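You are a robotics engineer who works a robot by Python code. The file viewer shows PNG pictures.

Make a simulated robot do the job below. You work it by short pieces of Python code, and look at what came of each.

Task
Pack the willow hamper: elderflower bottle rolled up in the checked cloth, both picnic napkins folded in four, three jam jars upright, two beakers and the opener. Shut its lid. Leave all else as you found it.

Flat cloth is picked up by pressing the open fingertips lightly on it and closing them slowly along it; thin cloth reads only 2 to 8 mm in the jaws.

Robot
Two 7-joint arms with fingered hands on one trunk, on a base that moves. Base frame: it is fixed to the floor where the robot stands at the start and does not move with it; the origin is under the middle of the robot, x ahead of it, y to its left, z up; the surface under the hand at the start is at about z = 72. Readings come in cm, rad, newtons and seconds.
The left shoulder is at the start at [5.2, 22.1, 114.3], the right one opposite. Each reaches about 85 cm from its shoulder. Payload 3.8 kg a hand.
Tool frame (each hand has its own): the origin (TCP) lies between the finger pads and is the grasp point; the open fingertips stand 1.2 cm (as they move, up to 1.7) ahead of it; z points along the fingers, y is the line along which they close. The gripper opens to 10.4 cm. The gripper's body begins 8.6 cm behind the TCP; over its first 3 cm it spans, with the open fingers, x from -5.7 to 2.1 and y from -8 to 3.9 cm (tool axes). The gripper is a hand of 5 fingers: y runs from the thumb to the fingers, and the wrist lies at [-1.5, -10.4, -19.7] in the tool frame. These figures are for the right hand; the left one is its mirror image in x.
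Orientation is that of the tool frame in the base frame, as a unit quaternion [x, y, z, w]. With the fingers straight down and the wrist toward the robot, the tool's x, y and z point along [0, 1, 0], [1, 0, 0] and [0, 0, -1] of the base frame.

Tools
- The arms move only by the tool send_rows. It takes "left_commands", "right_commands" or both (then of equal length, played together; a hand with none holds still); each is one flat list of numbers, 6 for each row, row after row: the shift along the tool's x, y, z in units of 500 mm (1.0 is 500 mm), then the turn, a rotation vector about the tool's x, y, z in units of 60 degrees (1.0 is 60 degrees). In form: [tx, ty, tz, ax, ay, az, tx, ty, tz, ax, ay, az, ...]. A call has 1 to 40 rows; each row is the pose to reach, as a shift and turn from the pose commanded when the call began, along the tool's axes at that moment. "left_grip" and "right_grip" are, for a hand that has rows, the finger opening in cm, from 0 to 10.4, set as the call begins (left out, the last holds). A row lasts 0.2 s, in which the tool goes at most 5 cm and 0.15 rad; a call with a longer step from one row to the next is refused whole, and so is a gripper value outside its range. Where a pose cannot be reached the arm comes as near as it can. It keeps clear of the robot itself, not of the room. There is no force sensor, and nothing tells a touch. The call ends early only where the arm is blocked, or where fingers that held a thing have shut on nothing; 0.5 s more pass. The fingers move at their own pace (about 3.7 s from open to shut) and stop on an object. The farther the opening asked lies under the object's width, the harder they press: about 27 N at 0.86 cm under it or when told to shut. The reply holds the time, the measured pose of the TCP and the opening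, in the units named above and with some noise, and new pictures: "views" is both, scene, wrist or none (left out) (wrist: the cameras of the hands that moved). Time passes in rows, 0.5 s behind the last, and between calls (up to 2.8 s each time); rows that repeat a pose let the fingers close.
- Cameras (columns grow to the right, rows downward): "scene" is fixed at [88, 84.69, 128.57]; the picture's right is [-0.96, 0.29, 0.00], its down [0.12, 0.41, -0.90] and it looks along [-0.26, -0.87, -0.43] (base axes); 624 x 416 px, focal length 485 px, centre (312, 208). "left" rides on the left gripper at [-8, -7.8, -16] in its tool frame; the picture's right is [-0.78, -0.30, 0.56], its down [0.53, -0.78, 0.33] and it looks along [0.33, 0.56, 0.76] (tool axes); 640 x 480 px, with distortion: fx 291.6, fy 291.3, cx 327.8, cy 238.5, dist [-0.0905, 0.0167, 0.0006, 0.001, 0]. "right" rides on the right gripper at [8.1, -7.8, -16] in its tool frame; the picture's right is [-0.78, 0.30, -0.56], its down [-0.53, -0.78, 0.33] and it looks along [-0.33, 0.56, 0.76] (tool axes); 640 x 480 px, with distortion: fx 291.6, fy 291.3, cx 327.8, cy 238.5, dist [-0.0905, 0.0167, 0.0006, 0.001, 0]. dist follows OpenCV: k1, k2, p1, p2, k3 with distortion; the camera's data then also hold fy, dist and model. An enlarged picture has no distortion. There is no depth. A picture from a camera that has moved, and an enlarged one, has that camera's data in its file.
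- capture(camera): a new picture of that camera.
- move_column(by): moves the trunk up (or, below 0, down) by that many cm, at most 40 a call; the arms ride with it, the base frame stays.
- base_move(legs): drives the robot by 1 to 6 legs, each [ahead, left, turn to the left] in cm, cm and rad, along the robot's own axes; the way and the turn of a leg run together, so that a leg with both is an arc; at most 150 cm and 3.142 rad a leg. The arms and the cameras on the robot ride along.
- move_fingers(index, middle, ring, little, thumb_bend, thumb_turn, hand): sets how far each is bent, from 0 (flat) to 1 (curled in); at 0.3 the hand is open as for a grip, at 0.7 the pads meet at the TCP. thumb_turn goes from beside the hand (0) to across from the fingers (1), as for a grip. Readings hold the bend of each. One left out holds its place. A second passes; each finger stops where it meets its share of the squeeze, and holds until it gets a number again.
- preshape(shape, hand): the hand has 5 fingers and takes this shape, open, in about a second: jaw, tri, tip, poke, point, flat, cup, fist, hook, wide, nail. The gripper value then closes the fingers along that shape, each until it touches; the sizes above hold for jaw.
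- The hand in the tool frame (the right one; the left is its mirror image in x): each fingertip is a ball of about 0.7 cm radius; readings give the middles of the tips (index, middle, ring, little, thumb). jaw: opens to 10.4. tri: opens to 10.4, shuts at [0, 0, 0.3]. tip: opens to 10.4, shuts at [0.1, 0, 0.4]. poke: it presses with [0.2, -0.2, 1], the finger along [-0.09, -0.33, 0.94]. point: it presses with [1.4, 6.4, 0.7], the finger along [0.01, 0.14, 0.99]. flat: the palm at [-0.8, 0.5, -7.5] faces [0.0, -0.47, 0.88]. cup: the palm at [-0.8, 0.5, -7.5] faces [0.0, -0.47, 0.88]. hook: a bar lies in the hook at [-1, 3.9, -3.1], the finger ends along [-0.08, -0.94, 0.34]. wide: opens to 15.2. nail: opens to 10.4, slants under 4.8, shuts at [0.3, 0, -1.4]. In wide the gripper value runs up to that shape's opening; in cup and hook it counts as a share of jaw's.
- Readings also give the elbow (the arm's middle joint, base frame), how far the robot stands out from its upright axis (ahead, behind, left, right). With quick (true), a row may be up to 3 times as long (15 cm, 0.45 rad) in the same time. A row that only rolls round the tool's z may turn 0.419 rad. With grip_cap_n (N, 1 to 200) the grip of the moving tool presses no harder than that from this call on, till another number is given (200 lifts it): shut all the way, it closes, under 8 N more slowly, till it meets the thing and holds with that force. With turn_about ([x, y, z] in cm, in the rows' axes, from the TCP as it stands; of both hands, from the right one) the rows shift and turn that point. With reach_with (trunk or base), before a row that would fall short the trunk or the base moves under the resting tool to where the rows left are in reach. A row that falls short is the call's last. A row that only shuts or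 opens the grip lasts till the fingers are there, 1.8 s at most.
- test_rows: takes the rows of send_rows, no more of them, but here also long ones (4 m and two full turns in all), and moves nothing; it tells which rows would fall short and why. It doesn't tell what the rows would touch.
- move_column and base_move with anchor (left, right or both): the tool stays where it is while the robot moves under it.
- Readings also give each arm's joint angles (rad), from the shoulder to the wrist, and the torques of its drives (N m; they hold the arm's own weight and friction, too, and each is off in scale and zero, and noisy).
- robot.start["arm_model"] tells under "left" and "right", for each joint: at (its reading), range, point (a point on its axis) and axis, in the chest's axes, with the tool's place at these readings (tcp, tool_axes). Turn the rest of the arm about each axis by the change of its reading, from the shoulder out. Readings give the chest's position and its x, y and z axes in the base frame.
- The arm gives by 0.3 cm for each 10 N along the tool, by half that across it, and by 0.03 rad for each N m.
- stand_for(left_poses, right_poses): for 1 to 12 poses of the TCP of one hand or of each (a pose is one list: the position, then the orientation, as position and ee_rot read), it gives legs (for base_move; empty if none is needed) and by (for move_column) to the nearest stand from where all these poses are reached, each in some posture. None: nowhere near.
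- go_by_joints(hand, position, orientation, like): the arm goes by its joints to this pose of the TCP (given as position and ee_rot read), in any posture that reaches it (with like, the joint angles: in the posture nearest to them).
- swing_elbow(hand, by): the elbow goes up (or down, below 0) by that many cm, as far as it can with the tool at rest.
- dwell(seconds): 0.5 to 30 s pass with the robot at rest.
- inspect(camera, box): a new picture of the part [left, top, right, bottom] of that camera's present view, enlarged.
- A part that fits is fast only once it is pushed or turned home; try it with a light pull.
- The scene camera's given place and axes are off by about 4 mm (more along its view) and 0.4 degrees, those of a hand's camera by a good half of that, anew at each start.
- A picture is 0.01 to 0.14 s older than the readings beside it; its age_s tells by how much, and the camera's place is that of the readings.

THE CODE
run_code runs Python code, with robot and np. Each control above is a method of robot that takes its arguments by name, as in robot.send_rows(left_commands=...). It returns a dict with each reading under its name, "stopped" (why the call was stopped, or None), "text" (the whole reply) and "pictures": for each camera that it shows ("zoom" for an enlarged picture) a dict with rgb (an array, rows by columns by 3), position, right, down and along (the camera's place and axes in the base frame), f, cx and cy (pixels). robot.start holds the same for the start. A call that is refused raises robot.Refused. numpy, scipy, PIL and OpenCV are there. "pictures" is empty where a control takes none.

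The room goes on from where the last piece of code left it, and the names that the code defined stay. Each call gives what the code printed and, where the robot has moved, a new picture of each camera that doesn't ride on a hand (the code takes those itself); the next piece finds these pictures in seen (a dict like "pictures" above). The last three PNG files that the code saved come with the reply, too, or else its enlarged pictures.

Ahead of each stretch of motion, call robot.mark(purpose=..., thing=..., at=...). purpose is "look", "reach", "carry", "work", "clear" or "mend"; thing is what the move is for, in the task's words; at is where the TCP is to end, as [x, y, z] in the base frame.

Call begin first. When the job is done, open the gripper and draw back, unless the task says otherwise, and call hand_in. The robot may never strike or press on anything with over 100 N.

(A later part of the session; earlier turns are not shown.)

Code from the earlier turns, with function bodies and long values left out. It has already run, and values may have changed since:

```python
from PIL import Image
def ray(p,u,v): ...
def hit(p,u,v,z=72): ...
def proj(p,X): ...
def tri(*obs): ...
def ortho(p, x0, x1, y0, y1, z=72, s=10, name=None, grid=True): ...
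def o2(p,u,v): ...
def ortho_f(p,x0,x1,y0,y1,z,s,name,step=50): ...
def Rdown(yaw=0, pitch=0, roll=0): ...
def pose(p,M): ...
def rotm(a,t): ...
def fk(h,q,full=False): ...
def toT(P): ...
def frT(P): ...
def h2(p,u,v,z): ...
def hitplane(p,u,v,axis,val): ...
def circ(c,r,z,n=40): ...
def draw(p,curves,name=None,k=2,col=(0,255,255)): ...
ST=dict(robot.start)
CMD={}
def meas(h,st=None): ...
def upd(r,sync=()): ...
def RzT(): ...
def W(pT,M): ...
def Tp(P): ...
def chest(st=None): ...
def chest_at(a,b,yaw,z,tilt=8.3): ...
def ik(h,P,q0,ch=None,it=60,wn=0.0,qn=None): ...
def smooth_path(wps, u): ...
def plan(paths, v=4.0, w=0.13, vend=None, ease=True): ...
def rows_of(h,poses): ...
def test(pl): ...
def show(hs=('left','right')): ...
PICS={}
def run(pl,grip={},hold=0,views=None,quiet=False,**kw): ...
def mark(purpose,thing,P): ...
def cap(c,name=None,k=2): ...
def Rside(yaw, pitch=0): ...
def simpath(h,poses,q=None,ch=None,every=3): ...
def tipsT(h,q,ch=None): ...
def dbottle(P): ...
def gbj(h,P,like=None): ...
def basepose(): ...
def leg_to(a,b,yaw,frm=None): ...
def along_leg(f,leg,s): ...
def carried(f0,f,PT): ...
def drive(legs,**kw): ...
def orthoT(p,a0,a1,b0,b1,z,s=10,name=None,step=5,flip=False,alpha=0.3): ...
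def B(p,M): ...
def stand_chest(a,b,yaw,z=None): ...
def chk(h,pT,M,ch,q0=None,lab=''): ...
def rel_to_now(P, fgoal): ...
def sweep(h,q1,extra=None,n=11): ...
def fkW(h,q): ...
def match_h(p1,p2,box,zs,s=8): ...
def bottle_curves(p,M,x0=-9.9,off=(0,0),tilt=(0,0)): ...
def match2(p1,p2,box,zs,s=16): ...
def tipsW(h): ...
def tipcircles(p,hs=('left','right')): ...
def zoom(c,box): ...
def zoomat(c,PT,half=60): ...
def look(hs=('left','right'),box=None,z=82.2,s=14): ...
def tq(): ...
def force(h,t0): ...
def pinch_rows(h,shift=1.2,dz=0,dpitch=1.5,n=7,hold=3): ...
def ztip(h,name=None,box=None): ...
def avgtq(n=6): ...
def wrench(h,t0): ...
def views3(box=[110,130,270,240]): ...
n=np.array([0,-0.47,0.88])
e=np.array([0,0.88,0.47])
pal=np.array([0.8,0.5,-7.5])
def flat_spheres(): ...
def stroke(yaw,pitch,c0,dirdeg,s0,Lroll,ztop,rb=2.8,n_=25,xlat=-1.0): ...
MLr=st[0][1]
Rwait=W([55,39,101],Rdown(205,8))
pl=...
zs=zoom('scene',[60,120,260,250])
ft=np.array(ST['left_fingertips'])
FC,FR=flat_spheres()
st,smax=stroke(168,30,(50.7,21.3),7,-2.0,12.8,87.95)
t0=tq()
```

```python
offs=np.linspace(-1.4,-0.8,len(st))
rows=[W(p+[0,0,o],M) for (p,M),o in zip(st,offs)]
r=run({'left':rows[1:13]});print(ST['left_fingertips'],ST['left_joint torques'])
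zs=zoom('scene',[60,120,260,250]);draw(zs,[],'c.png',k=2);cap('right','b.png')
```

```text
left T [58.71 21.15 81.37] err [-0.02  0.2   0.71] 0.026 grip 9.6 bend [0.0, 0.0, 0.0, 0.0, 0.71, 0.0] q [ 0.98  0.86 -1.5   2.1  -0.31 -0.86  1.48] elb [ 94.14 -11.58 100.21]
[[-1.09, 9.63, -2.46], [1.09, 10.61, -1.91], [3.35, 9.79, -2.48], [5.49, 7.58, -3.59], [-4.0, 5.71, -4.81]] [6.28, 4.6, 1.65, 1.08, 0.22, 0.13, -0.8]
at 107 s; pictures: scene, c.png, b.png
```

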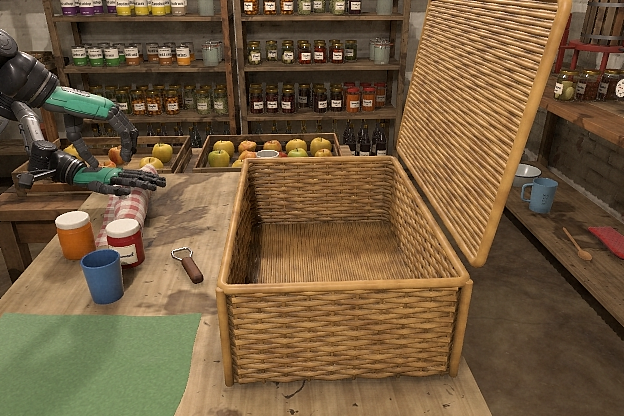

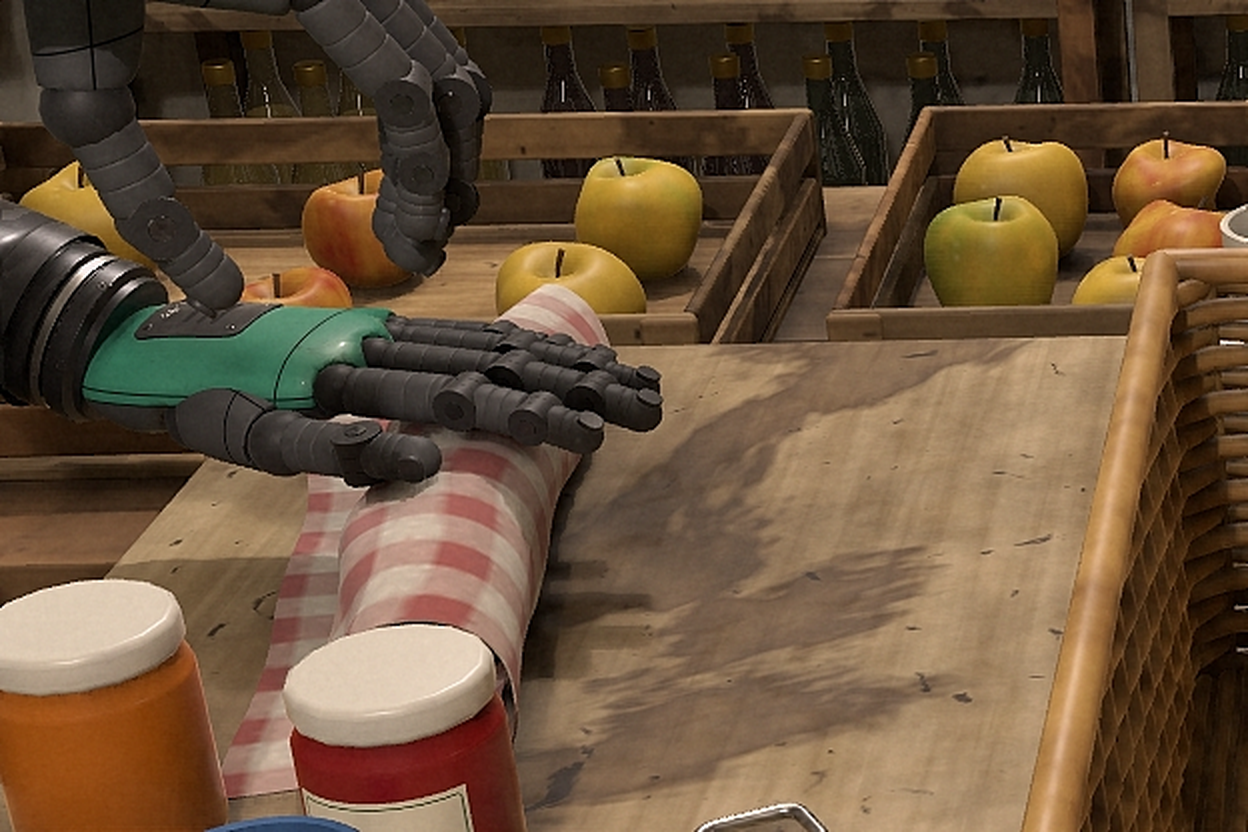

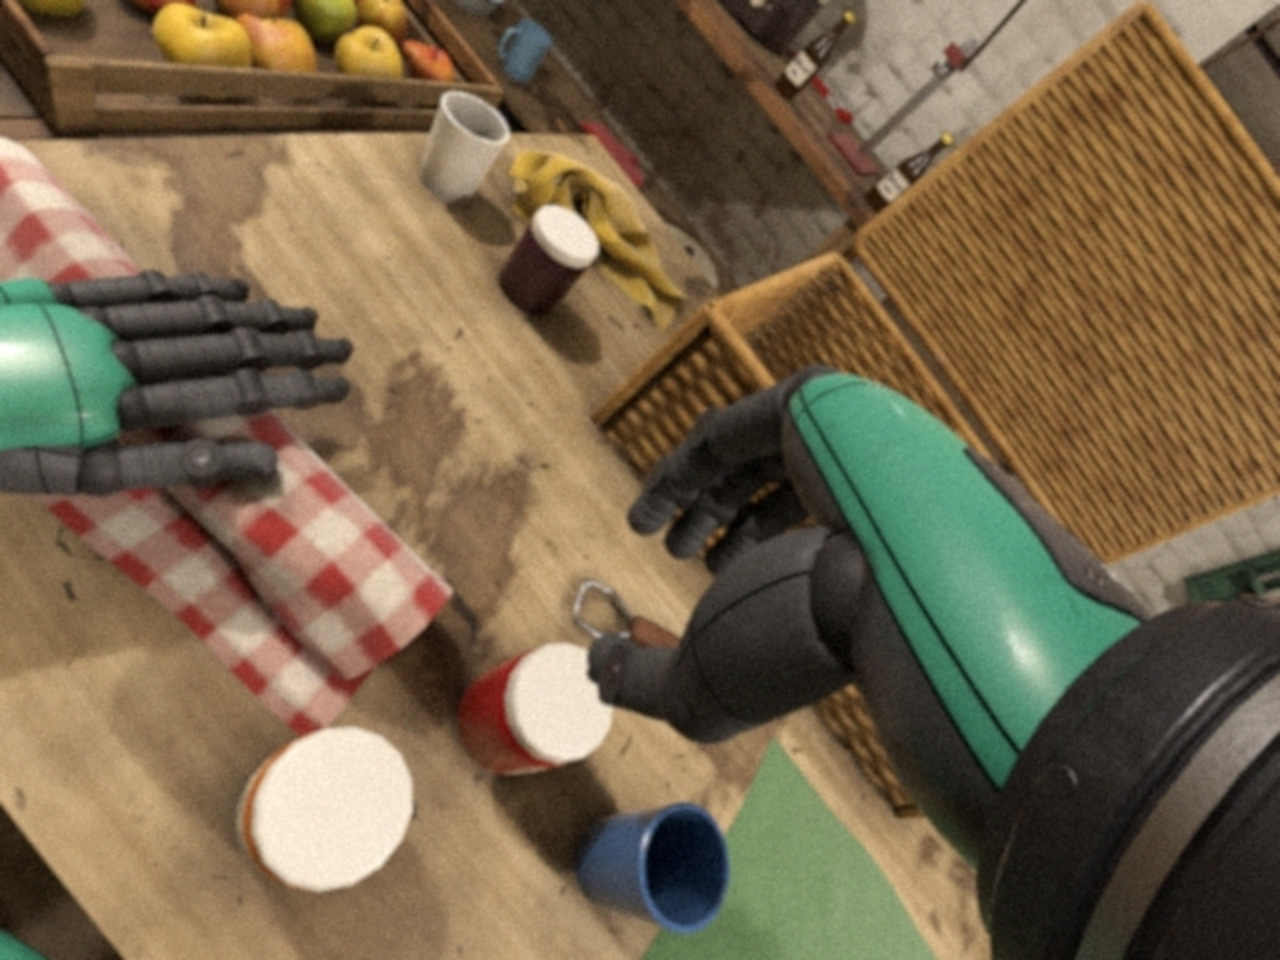

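```python
r=run({'left':rows[13:23]});print(ST['left_fingertips'],ST['left_joint torques'])
zs=zoom('scene',[40,120,240,270]);draw(zs,[],'c.png',k=2);cap('right','b.png');cap('left','a.png')
```

```text
left T [69.29 22.38 81.34] err [-0.03  0.13  0.48] 0.024 grip 9.6 bend [0.01, 0.0, 0.0, 0.0, 0.71, 0.0] q [ 0.81  0.98 -1.59  2.39 -0.56 -1.05  1.51] elb [ 99.09 -13.02  99.69]
[[-1.11, 9.66, -2.42], [1.09, 10.61, -1.91], [3.35, 9.79, -2.48], [5.51, 7.49, -3.52], [-4.01, 5.58, -4.73]] [4.91, 4.03, 1.48, 2.25, 0.37, 0.3, -0.31]
at 113 s; pictures: scene, c.png, b.png, a.png
```

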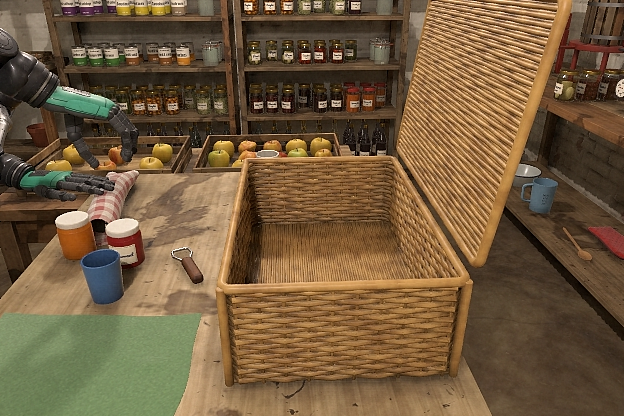

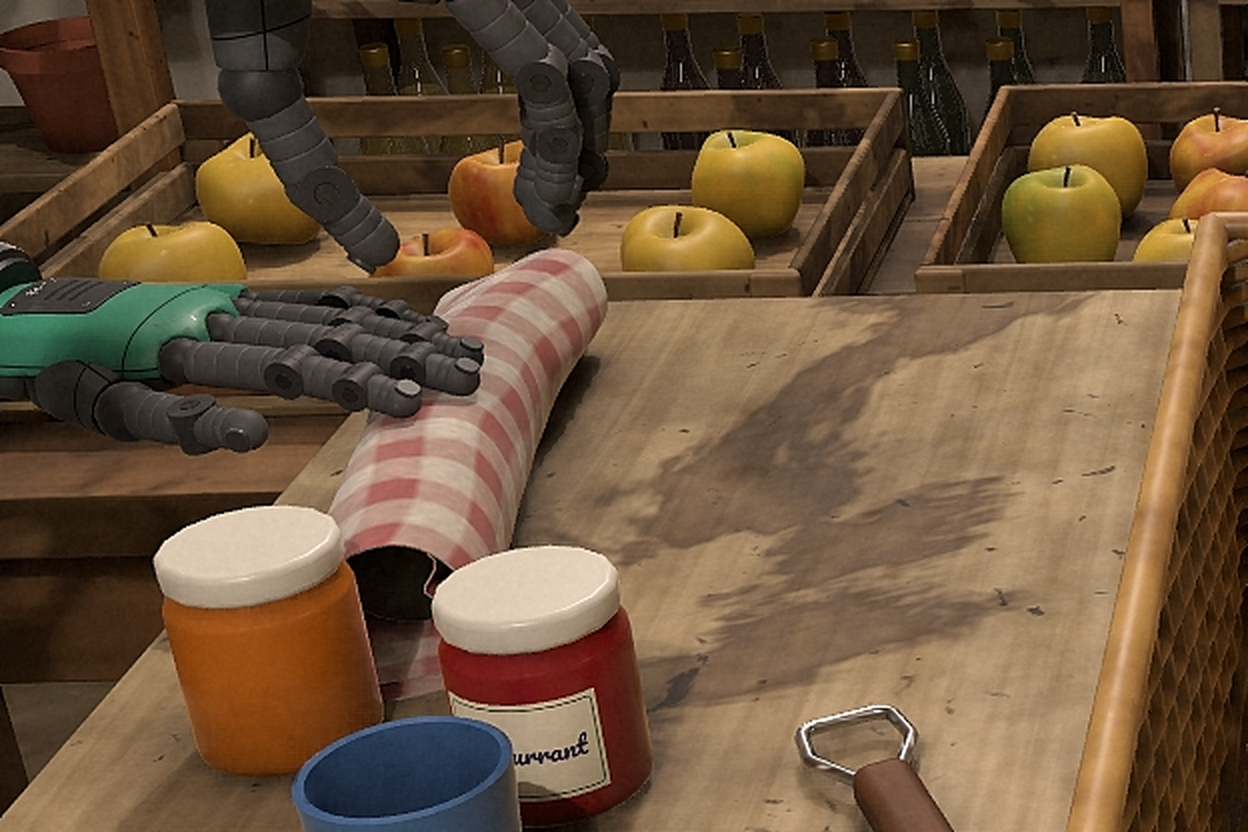

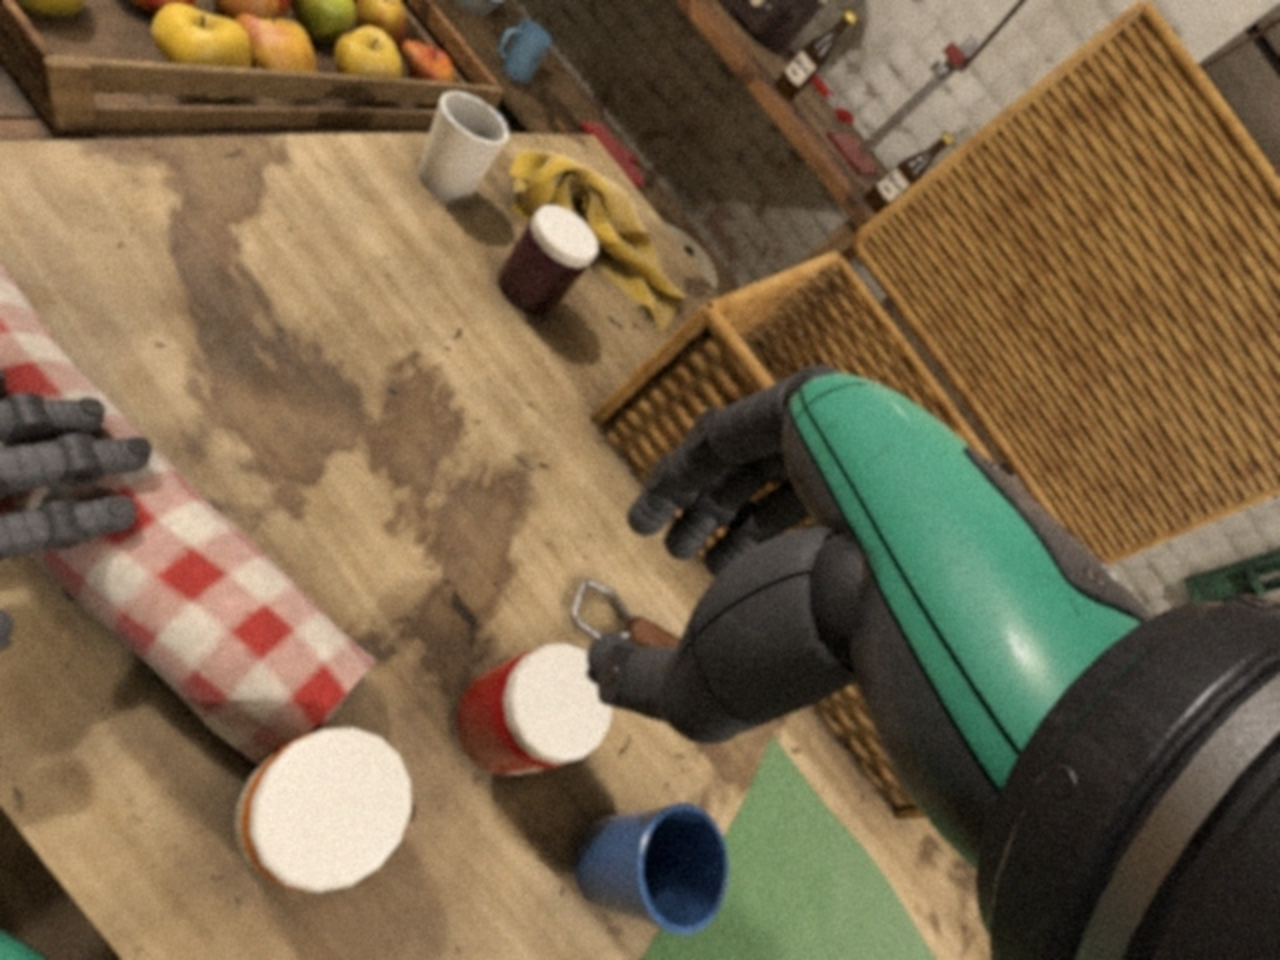

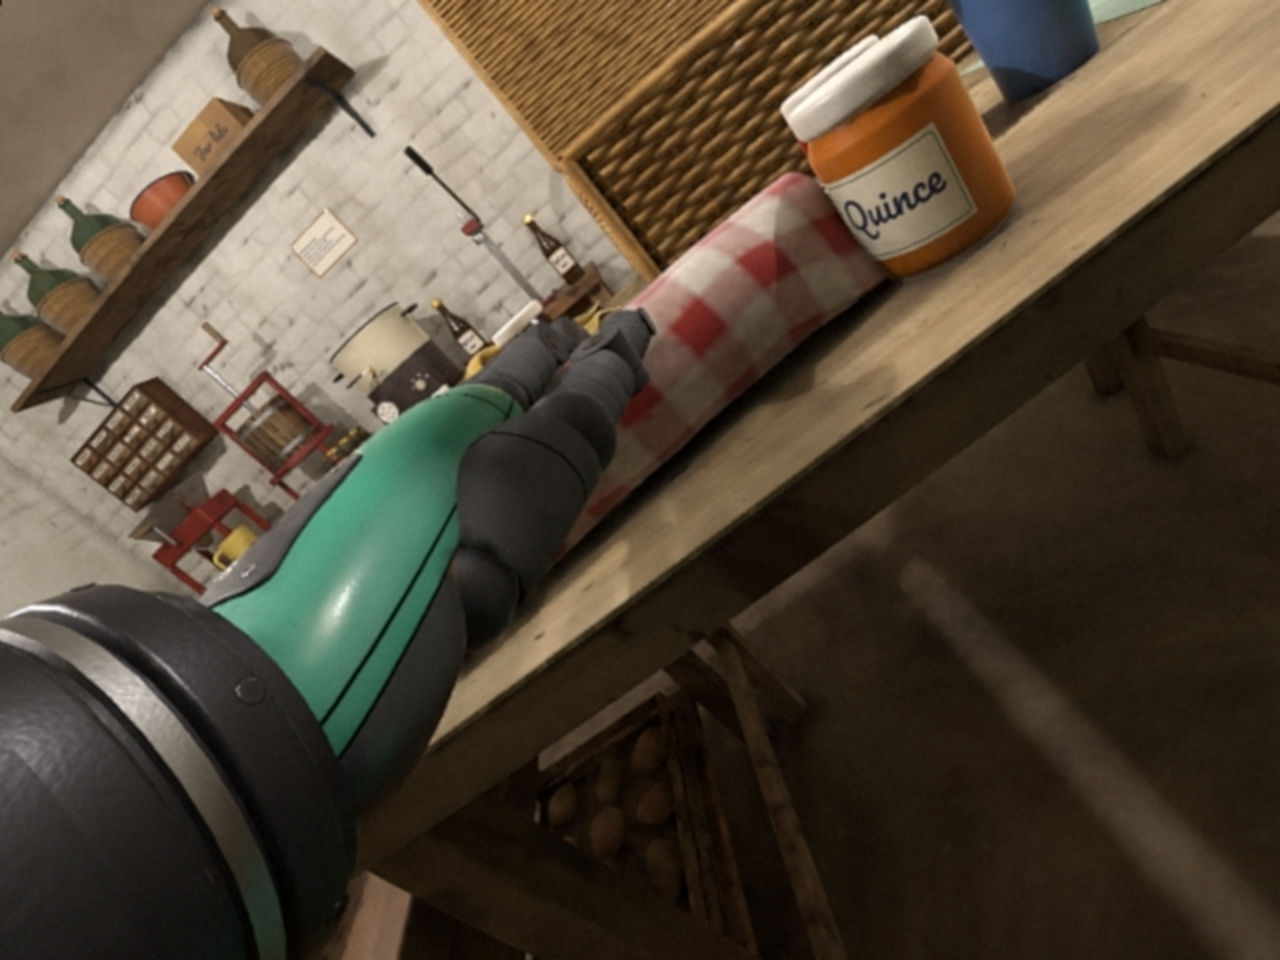

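```python
Mg=Rdown(187,4)
pL=Tp(CMD['left'])[0]
pl=plan({'left':[W(pL+[0,-0.3,3.5],MLr),W([66,5,92],Rdown(155,25)),W([58,-9,98],Rdown(140,15))],
         'right':[W([55.5,39,101],Rdown(204,8)),W([59,33,100],Rdown(196,6)),W([62.5,21,93.5],Mg)]},v=[2.5,4,4]);test(pl)
simpath('right',pl['right']+[W([63,21,84.5],Mg)],every=20)
```

```text
13 rows: left hand would fall short: row 4, 5, 6 (row 4: joint 4 at its end (1 is at the shoulder); short by 3.7 cm and 0.052 rad; another posture of the arm reaches the last pose; with reach_with the robot looks for a place from which the rows are in reach)
0 [ 1.72  1.16 -1.42  2.27  1.04 -1.2   0.98] 0.0 0.00 elb [ 77.11  76.81 114.9 ] wr [ 66.32  45.95 118.94]
13 [ 1.53  0.34 -1.74  1.97  0.62 -1.58  1.8 ] 0.0 0.00 elb [ 67.68  55.71 108.79] wr [ 74.52  23.93 103.45]
at 113 s; pictures: scene
```

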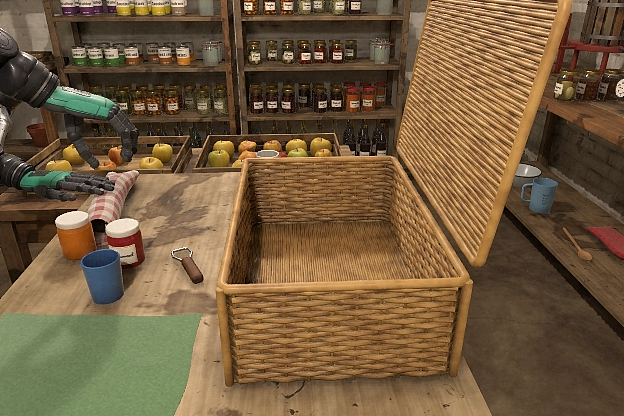

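```python
pl=plan({'left':[W(pL+[-0.2,-0.3,2.6],MLr),W([59,8,89],Rdown(158,25)),W([54,-8,98],Rdown(140,15))],
         'right':[W([55.5,39,101],Rdown(204,8)),W([59,33,100],Rdown(196,6)),W([62.5,21,93.5],Mg)]},v=[2,4,4])
r=robot.test_rows(**{h+'_commands':rows_of(h,pl[h]) for h in pl});ok='every row' in r['text'];print(r['text'][:300])
if ok:
    mark('reach','elderflower bottle',frT([63,21,84.6]))
    r=run(pl,grip={'right':9.0})
    r=upd(robot.preshape(shape='jaw',hand='left'))
    look(['right'],z=85);zs=zoom('scene',[40,120,240,270]);draw(zs,[],'c.png',k=2)
    a=orthoT(cap('left'),45,75,-5,45,85.2,s=15,flip=True);b=orthoT(PICS['right'],45,75,-5,45,84.9,s=15,flip=True);Image.fromarray(np.hstack([a,b])).save('b.png')
```

```text
every row is in reach
left fingertips at the last pose, as now bent (base frame): [[83.0, -39.3, 102.8], [80.5, -39.9, 102.5], [79.3, -41.9, 102.7], [79.1, -45.2, 103.3], [88.0, -41.2, 103.9]]
right fingertips at the last pose, as now bent (base frame): [[99.3, -20.8, 93.3], [99.5, -19.1, 93.3], [99
left T [54.11 -8.03 97.91] err [ 0.11 -0.03 -0.09] 0.009 grip 9.6 bend [0.01, 0.0, 0.0, 0.04, 0.71, 0.0] q [ 1.72  1.2  -1.58  1.43  2.26 -0.9  -0.92] elb [ 97.78 -16.82 114.4 ]
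right T [62.53 21.   93.54] err [0.03 0.   0.04] 0.007 grip 9.27 bend [0.35, 0.35, 0.35, 0.38, 0.34, 0.98] q [ 1.66  0.35 -1.58  2.01  0.81 -1.69  1.71] elb [ 67.13  56.01 112.79]
at 117 s; pictures: scene, a.png, c.png, b.png
```

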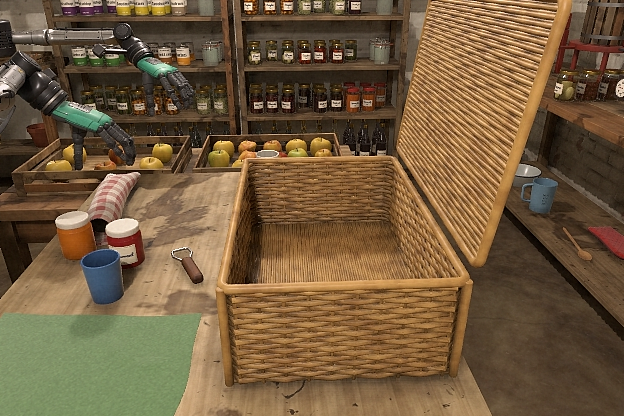

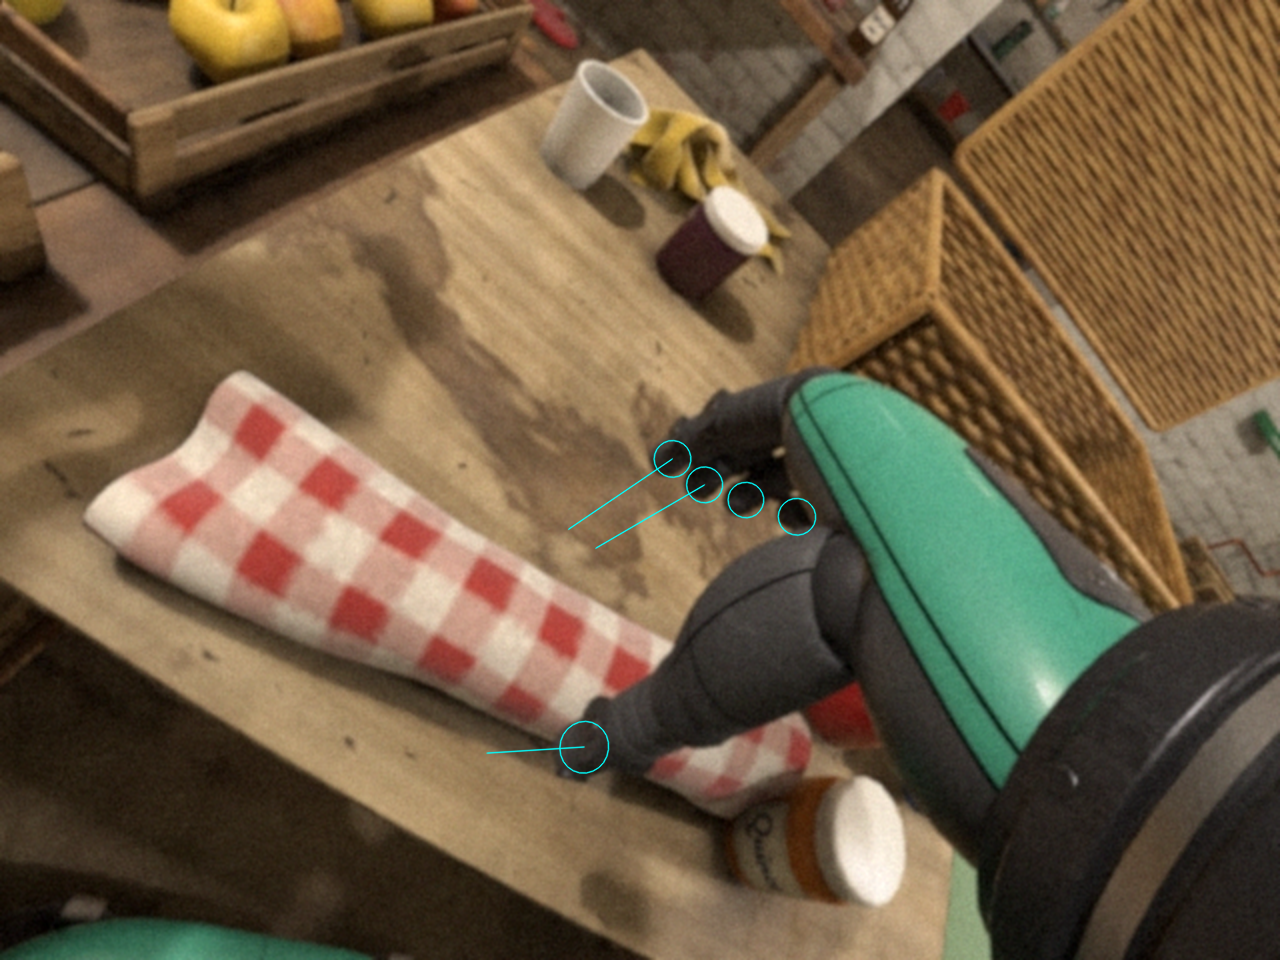

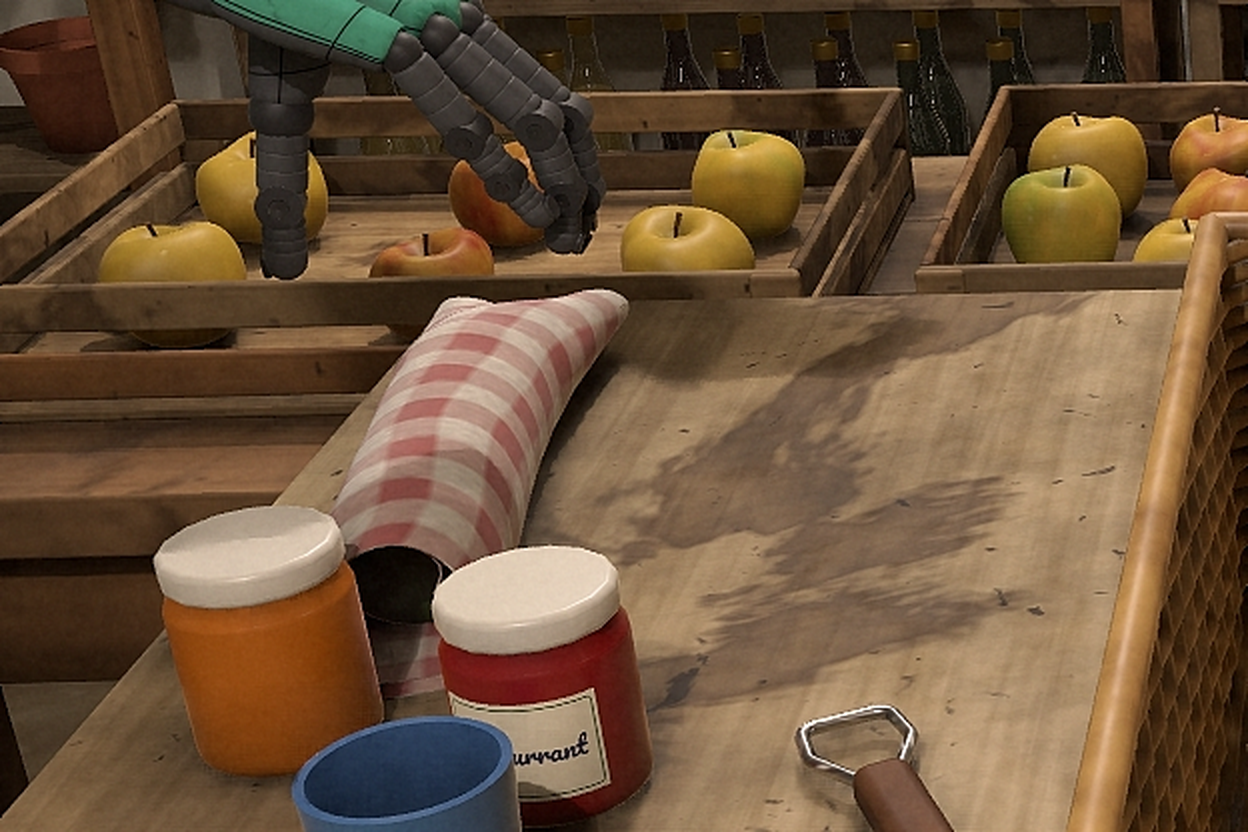

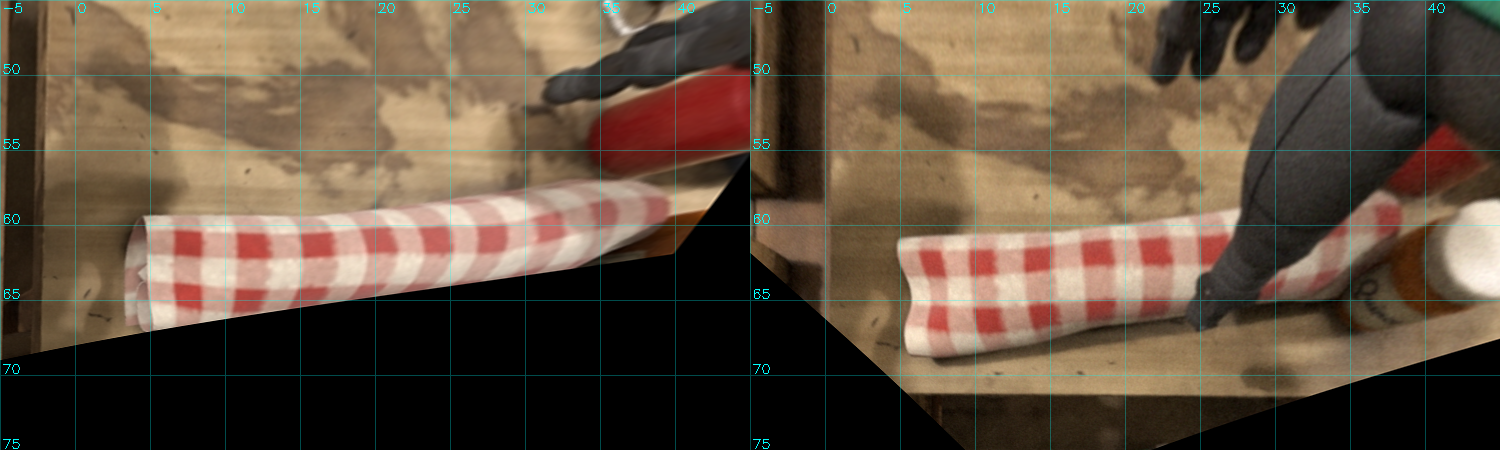

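```python
CMD['right']=meas('right');CMD['left']=meas('left')
Mg=Rdown(187.5,0)
r=run(plan({'right':[W([63.1,21.3,84.5],Mg)]},v=2.2),grip={'right':8.4})
r=run({'right':[CMD['right']]},grip={'right':0},hold=3);print(ST['right_fingertips'])
cap('right','a.png');zs=zoom('scene',[40,120,240,270]);draw(zs,[],'c.png',k=2)
```

```text
right T [63.12 21.28 84.41] err [ 0.02 -0.02 -0.09] 0.006 grip 8.38 bend [0.38, 0.38, 0.38, 0.38, 0.37, 0.98] q [ 1.54  0.36 -1.71  1.96  0.69 -1.54  1.75] elb [ 67.56  56.32 108.9 ]
right T [63.04 21.32 84.58] err [-0.06  0.02  0.08] 0.009 grip 4.12 bend [0.56, 0.57, 0.58, 0.46, 0.49, 0.99] q [ 1.54  0.36 -1.71  1.97  0.69 -1.55  1.75] elb [ 67.54  56.43 109.01]
[[0.54, 2.41, 0.55], [-1.23, 2.32, 0.62], [-2.86, 2.25, 0.04], [-4.24, 3.88, -1.12], [0.16, -4.08, 0.37]]
at 127 s; pictures: scene, a.png, c.png
```

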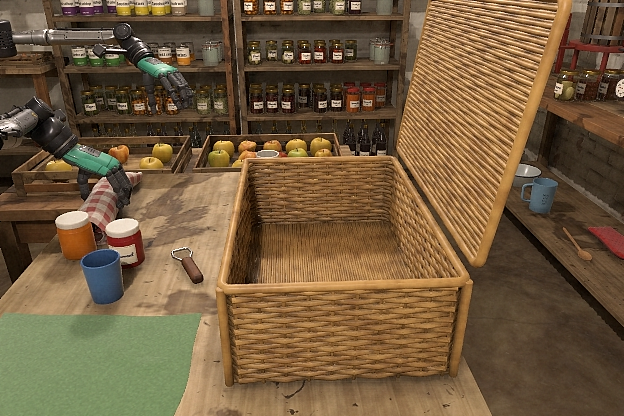

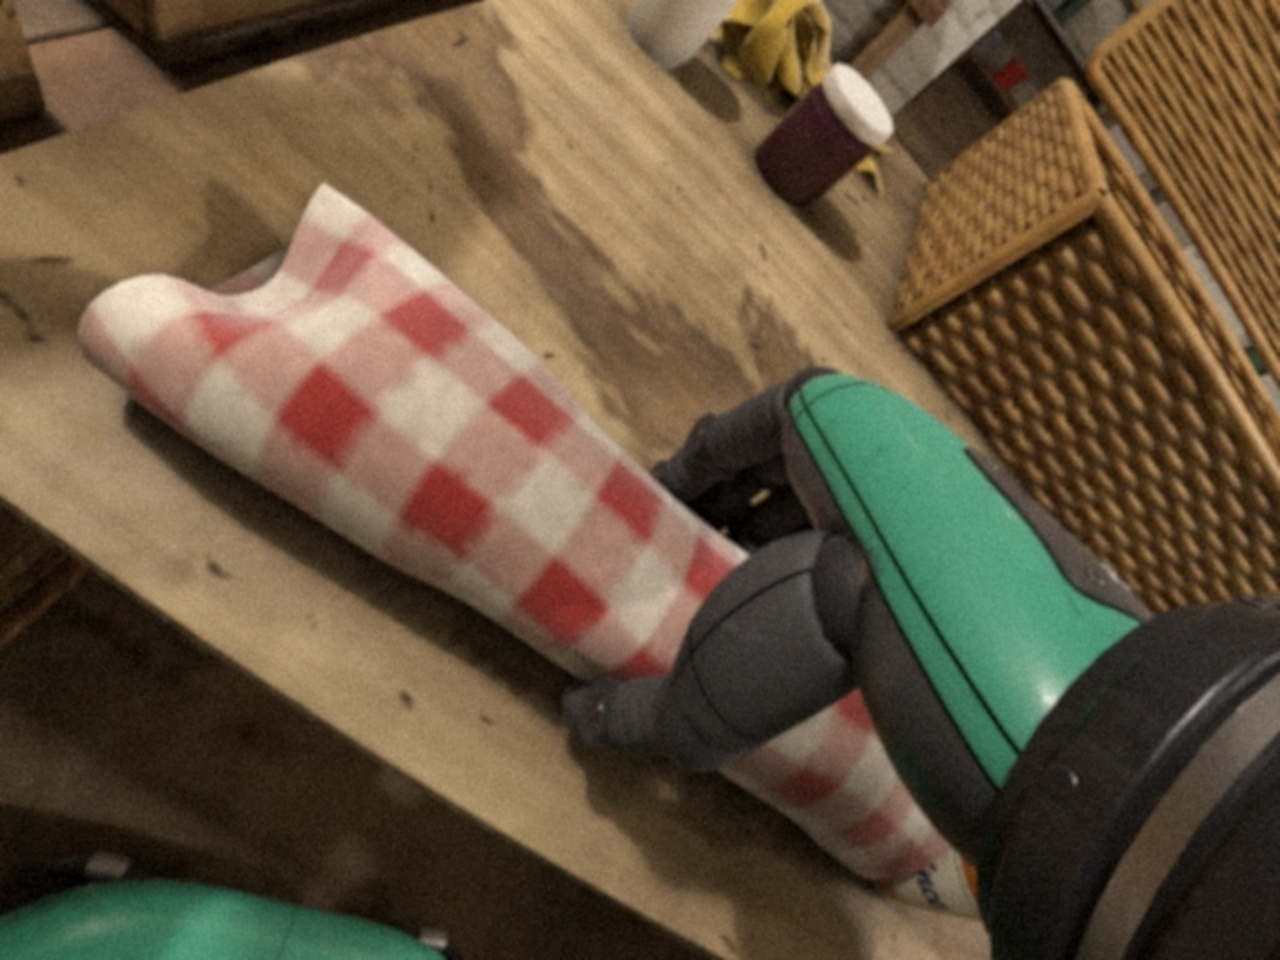

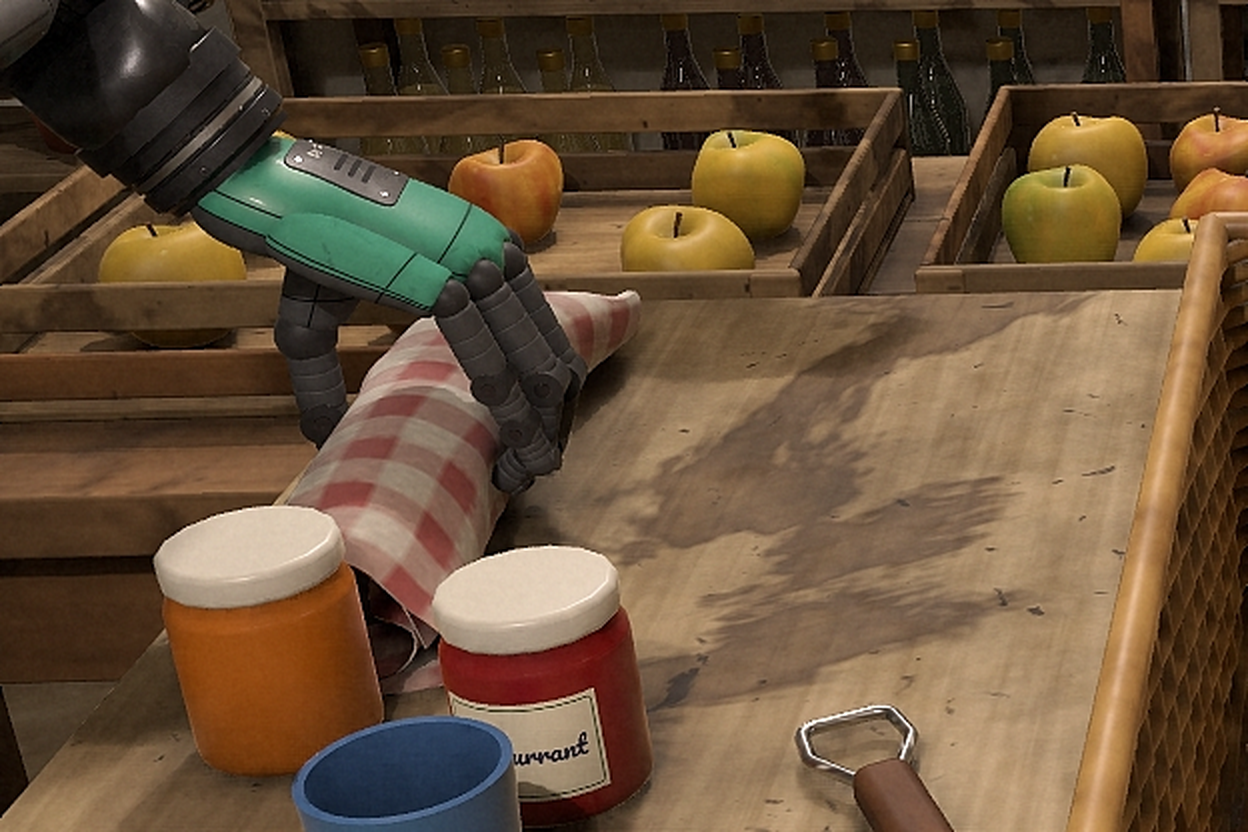

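```python
mark('carry','elderflower bottle',frT([10.5,52,85.5]))
pl=plan({'right':[W([62.3,20.3,88.5],Mg),W([57,22,97],Rdown(186,8)),W([52,26,104],Rdown(180,12))]},v=[1.5,3,3.5]);test(pl)
r=run(pl);print(ST['right_fingertips'])
cap('right','a.png');cap('left','b.png');zs=zoom('scene',[60,40,280,200]);draw(zs,[],'c.png',k=2)
```

```text
11 rows: every row is in reach
right T [ 52.01  25.93 104.  ] err [ 0.01 -0.07  0.  ] 0.004 grip 3.37 bend [0.56, 0.56, 0.57, 0.57, 0.55, 0.98] q [ 1.82  0.49 -1.48  1.9   0.84 -1.67  1.52] elb [ 67.74  60.16 117.5 ]
[[0.7, 2.53, 0.49], [-1.12, 2.29, 0.65], [-2.86, 2.43, 0.06], [-4.29, 2.61, -1.14], [0.33, -3.95, 0.21]]
at 135 s; pictures: scene, a.png, b.png, c.png
```

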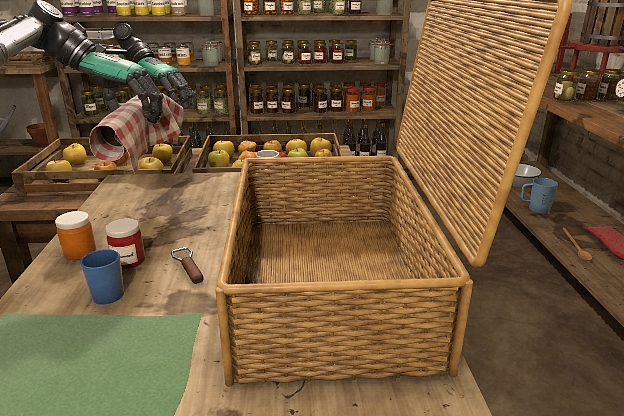

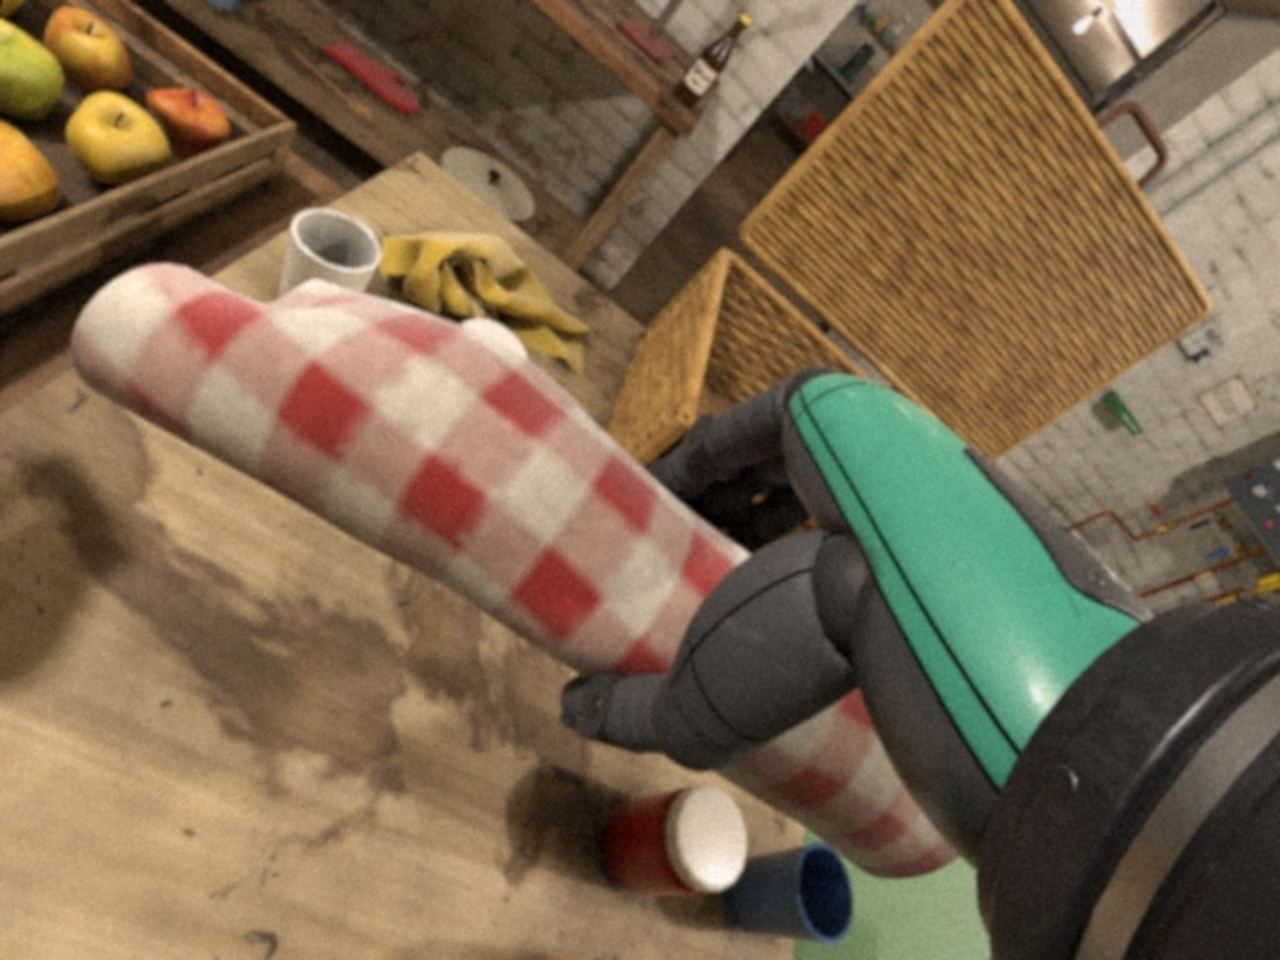

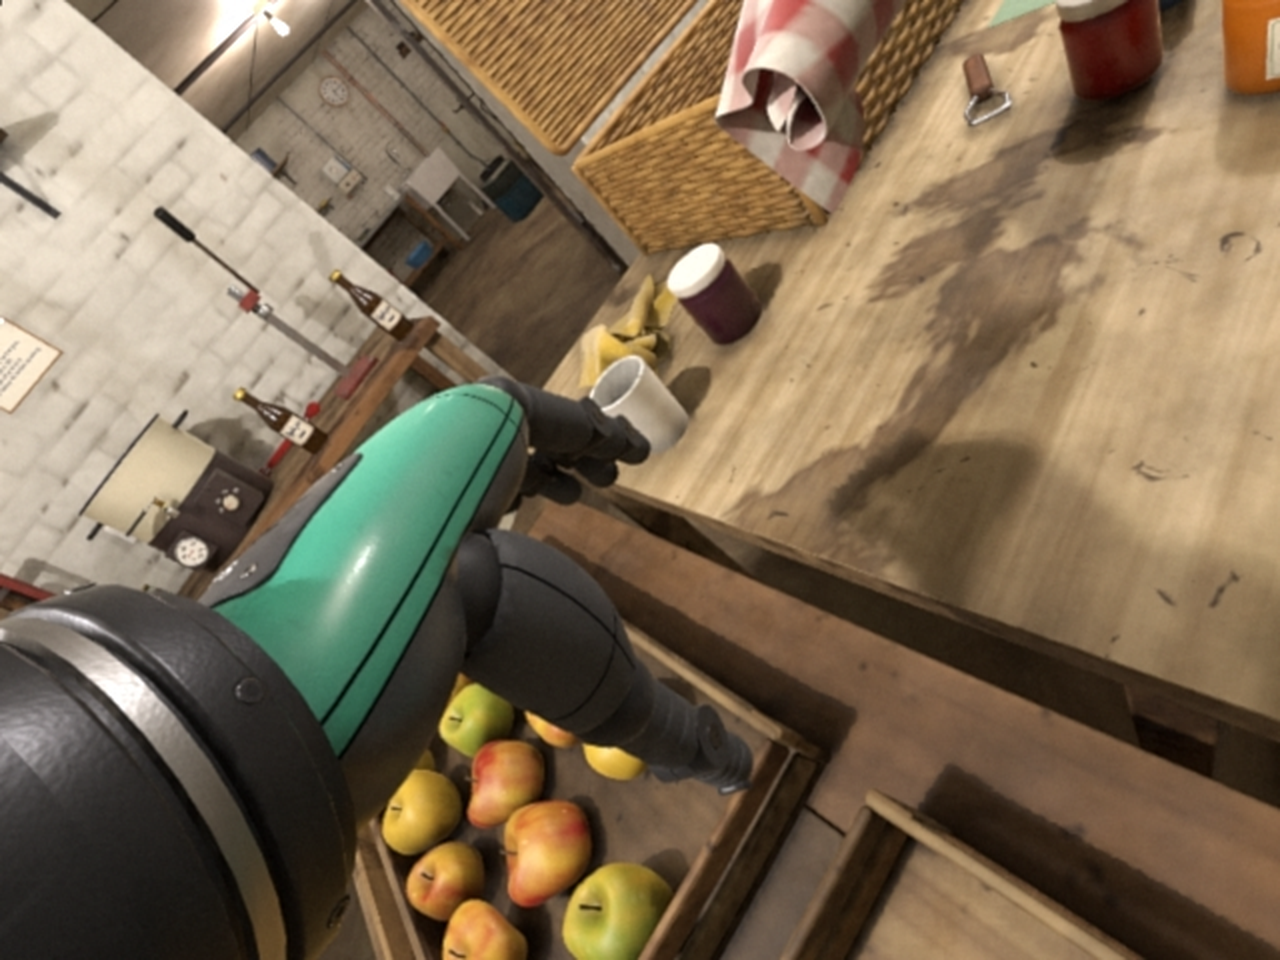

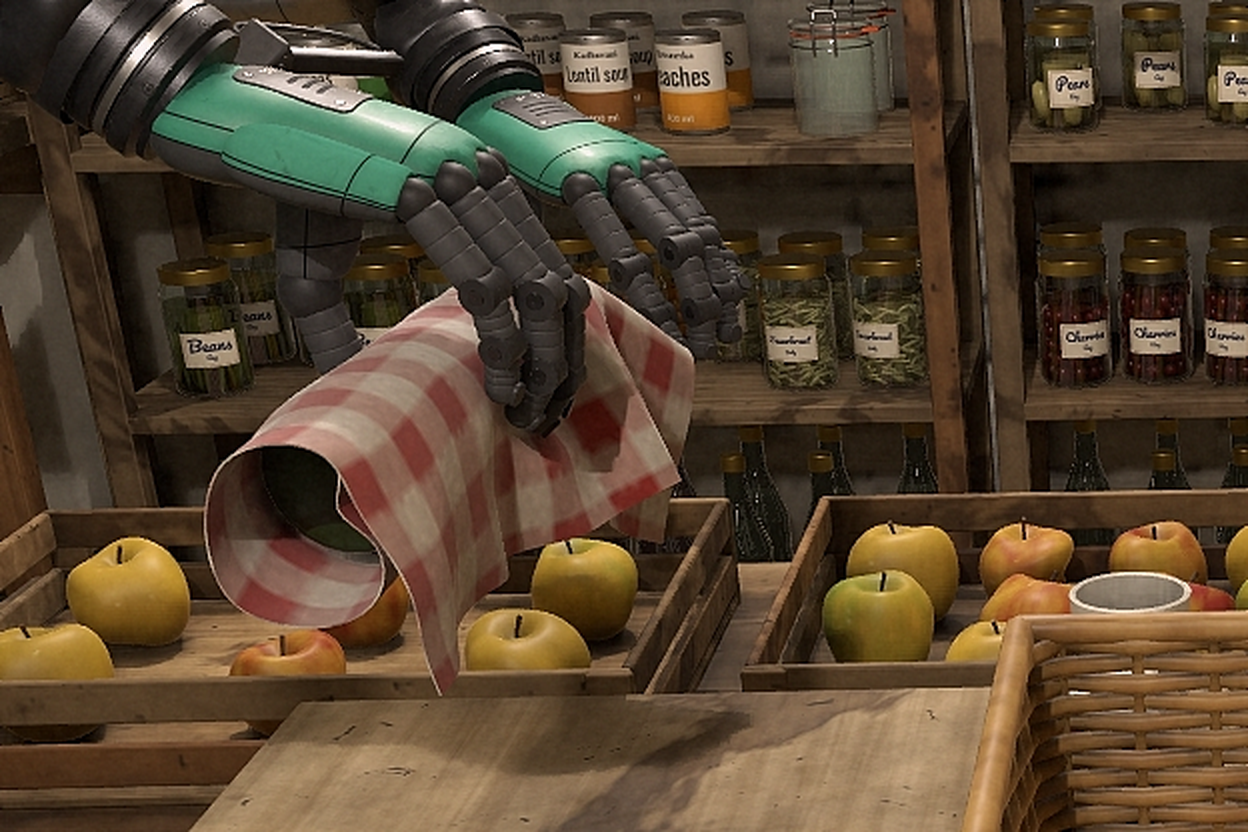

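```python
ch=stand_chest(95,36,205)
for pt,pi in [([11,52.5,86],12),([16,52.5,106],12),([10,52.5,86],15)]: chk('right',pt,Rdown(180,pi),ch,q0=ST['right_joint angles'])
r=drive([leg_to(95.5,36,205)]);show()
pl=plan({'right':[W([33,40,107],Rdown(180,12)),W([19,52,105],Rdown(180,12)),W([16.5,52.7,96],Rdown(180,12))]},v=[4,3.5,2.5])
test({'right':pl['right']+[W([16,52.7,90],Rdown(180,12)),W([10.5,52.7,85.8],Rdown(180,14))]})
simpath('right',pl['right']+[W([16,52.7,90],Rdown(180,12)),W([10.5,52.7,85.8],Rdown(180,14))])
```

```text
right [ 0.96  0.71 -0.4   1.    0.46 -0.91  0.42] err 0.0 0.00 d 57 elb [ 57.  63. 101.] wr [ 25.  54. 103.]
 right [ 1.17  0.89 -0.41  1.37  0.6  -1.38  0.45] err 0.0 0.00 d 52 elb [ 56.  66. 107.] wr [ 30.  54. 123.]
 right [ 0.96  0.7  -0.39  0.98  0.42 -0.84  0.43] err 0.0 0.00 d 58 elb [ 57.  62. 101.] wr [ 25.  54. 102.]
base [95.82 35.97] -154.8 None [67.0, 38.0, 54.0, 39.0] grips 9.57 3.33
left T [ 54.54 -17.    97.79] err [0. 0. 0.] 0.000 grip 9.57 bend [0.31, 0.3, 0.3, 0.3, 0.34, 0.97] q [ 1.72  1.19 -1.58  1.43  2.25 -0.9  -0.92] elb [ 99.15 -15.58 114.49]
right T [ 44.86  15.67 103.96] err [0. 0. 0.] 0.000 grip 3.33 bend [0.56, 0.57, 0.58, 0.59, 0.55, 0.97] q [ 1.82  0.49 -1.48  1.9   0.84 -1.67  1.52] elb [ 52.31  52.59 117.51]
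20 rows: every row is in reach
0 [ 1.82  0.53 -1.48  1.92  0.85 -1.68  1.52] 0.0 0.00 elb [ 52.28  53.62 117.45] wr [ 58.07  21.43 121.31]
3 [ 1.84  0.84 -1.44  2.06  0.89 -1.68  1.46] 0.0 0.00 elb [ 53.63  62.56 117.42] wr [ 54.29  30.11 122.98]
6 [ 1.84  1.13 -1.42  2.07  0.91 -1.58  1.3 ] 0.0 0.00 elb [ 57.2   70.12 116.77] wr [ 49.02  39.06 124.05]
9 [ 1.82  1.28 -1.42  1.9   0.94 -1.37  1.06] 0.0 0.00 elb [ 59.94  73.65 116.02] wr [ 42.2   47.02 123.84]
12 [ 1.79  1.26 -1.43  1.57  0.99 -1.16  0.83] 0.0 0.00 elb [ 59.4   73.08 115.66] wr [ 34.12  53.11 122.51]
15 [ 1.68  1.21 -1.48  1.44  0.96 -0.98  0.84] 0.0 0.00 elb [ 58.56  72.12 114.27] wr [ 31.01  54.16 116.11]
18 [ 1.54  1.18 -1.55  1.38  0.85 -0.8   0.97] 0.0 0.00 elb [ 58.04  71.29 112.09] wr [ 30.32  54.21 107.12]
19 [ 1.48  0.96 -1.57  1.    0.9  -0.61  0.88] 0.0 0.00 elb [ 55.18  66.06 110.01] wr [ 25.41  54.21 102.41]
at 143 s; pictures: scene
```

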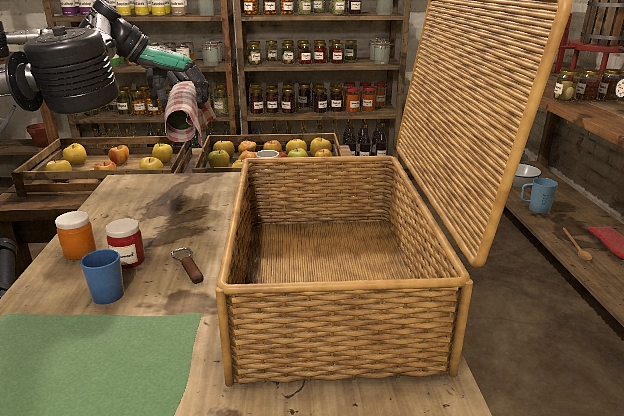

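```python
mark('carry','elderflower bottle',frT([10.5,52.7,85.8]))
r=run(pl);print(ST['right_fingertips'])
p=cap('right','a.png');zs=zoom('scene',[200,90,480,300]);draw(zs,[],'c.png',k=2)
orthoT(p,-2,40,25,80,83,s=16,flip=True,name='b.png')
```

```text
right T [16.52 52.77 96.14] err [0.02 0.07 0.14] 0.006 grip 3.2 bend [0.56, 0.57, 0.59, 0.62, 0.55, 0.97] q [ 1.64  1.22 -1.5   1.44  0.92 -0.93  0.89] elb [ 58.67  72.16 113.61]
[[0.36, 2.39, 0.5], [-1.02, 2.12, 0.66], [-2.73, 2.21, 0.01], [-4.27, 2.14, -1.19], [0.5, -4.15, 0.24]]
at 151 s; pictures: scene, a.png, c.png, b.png
```

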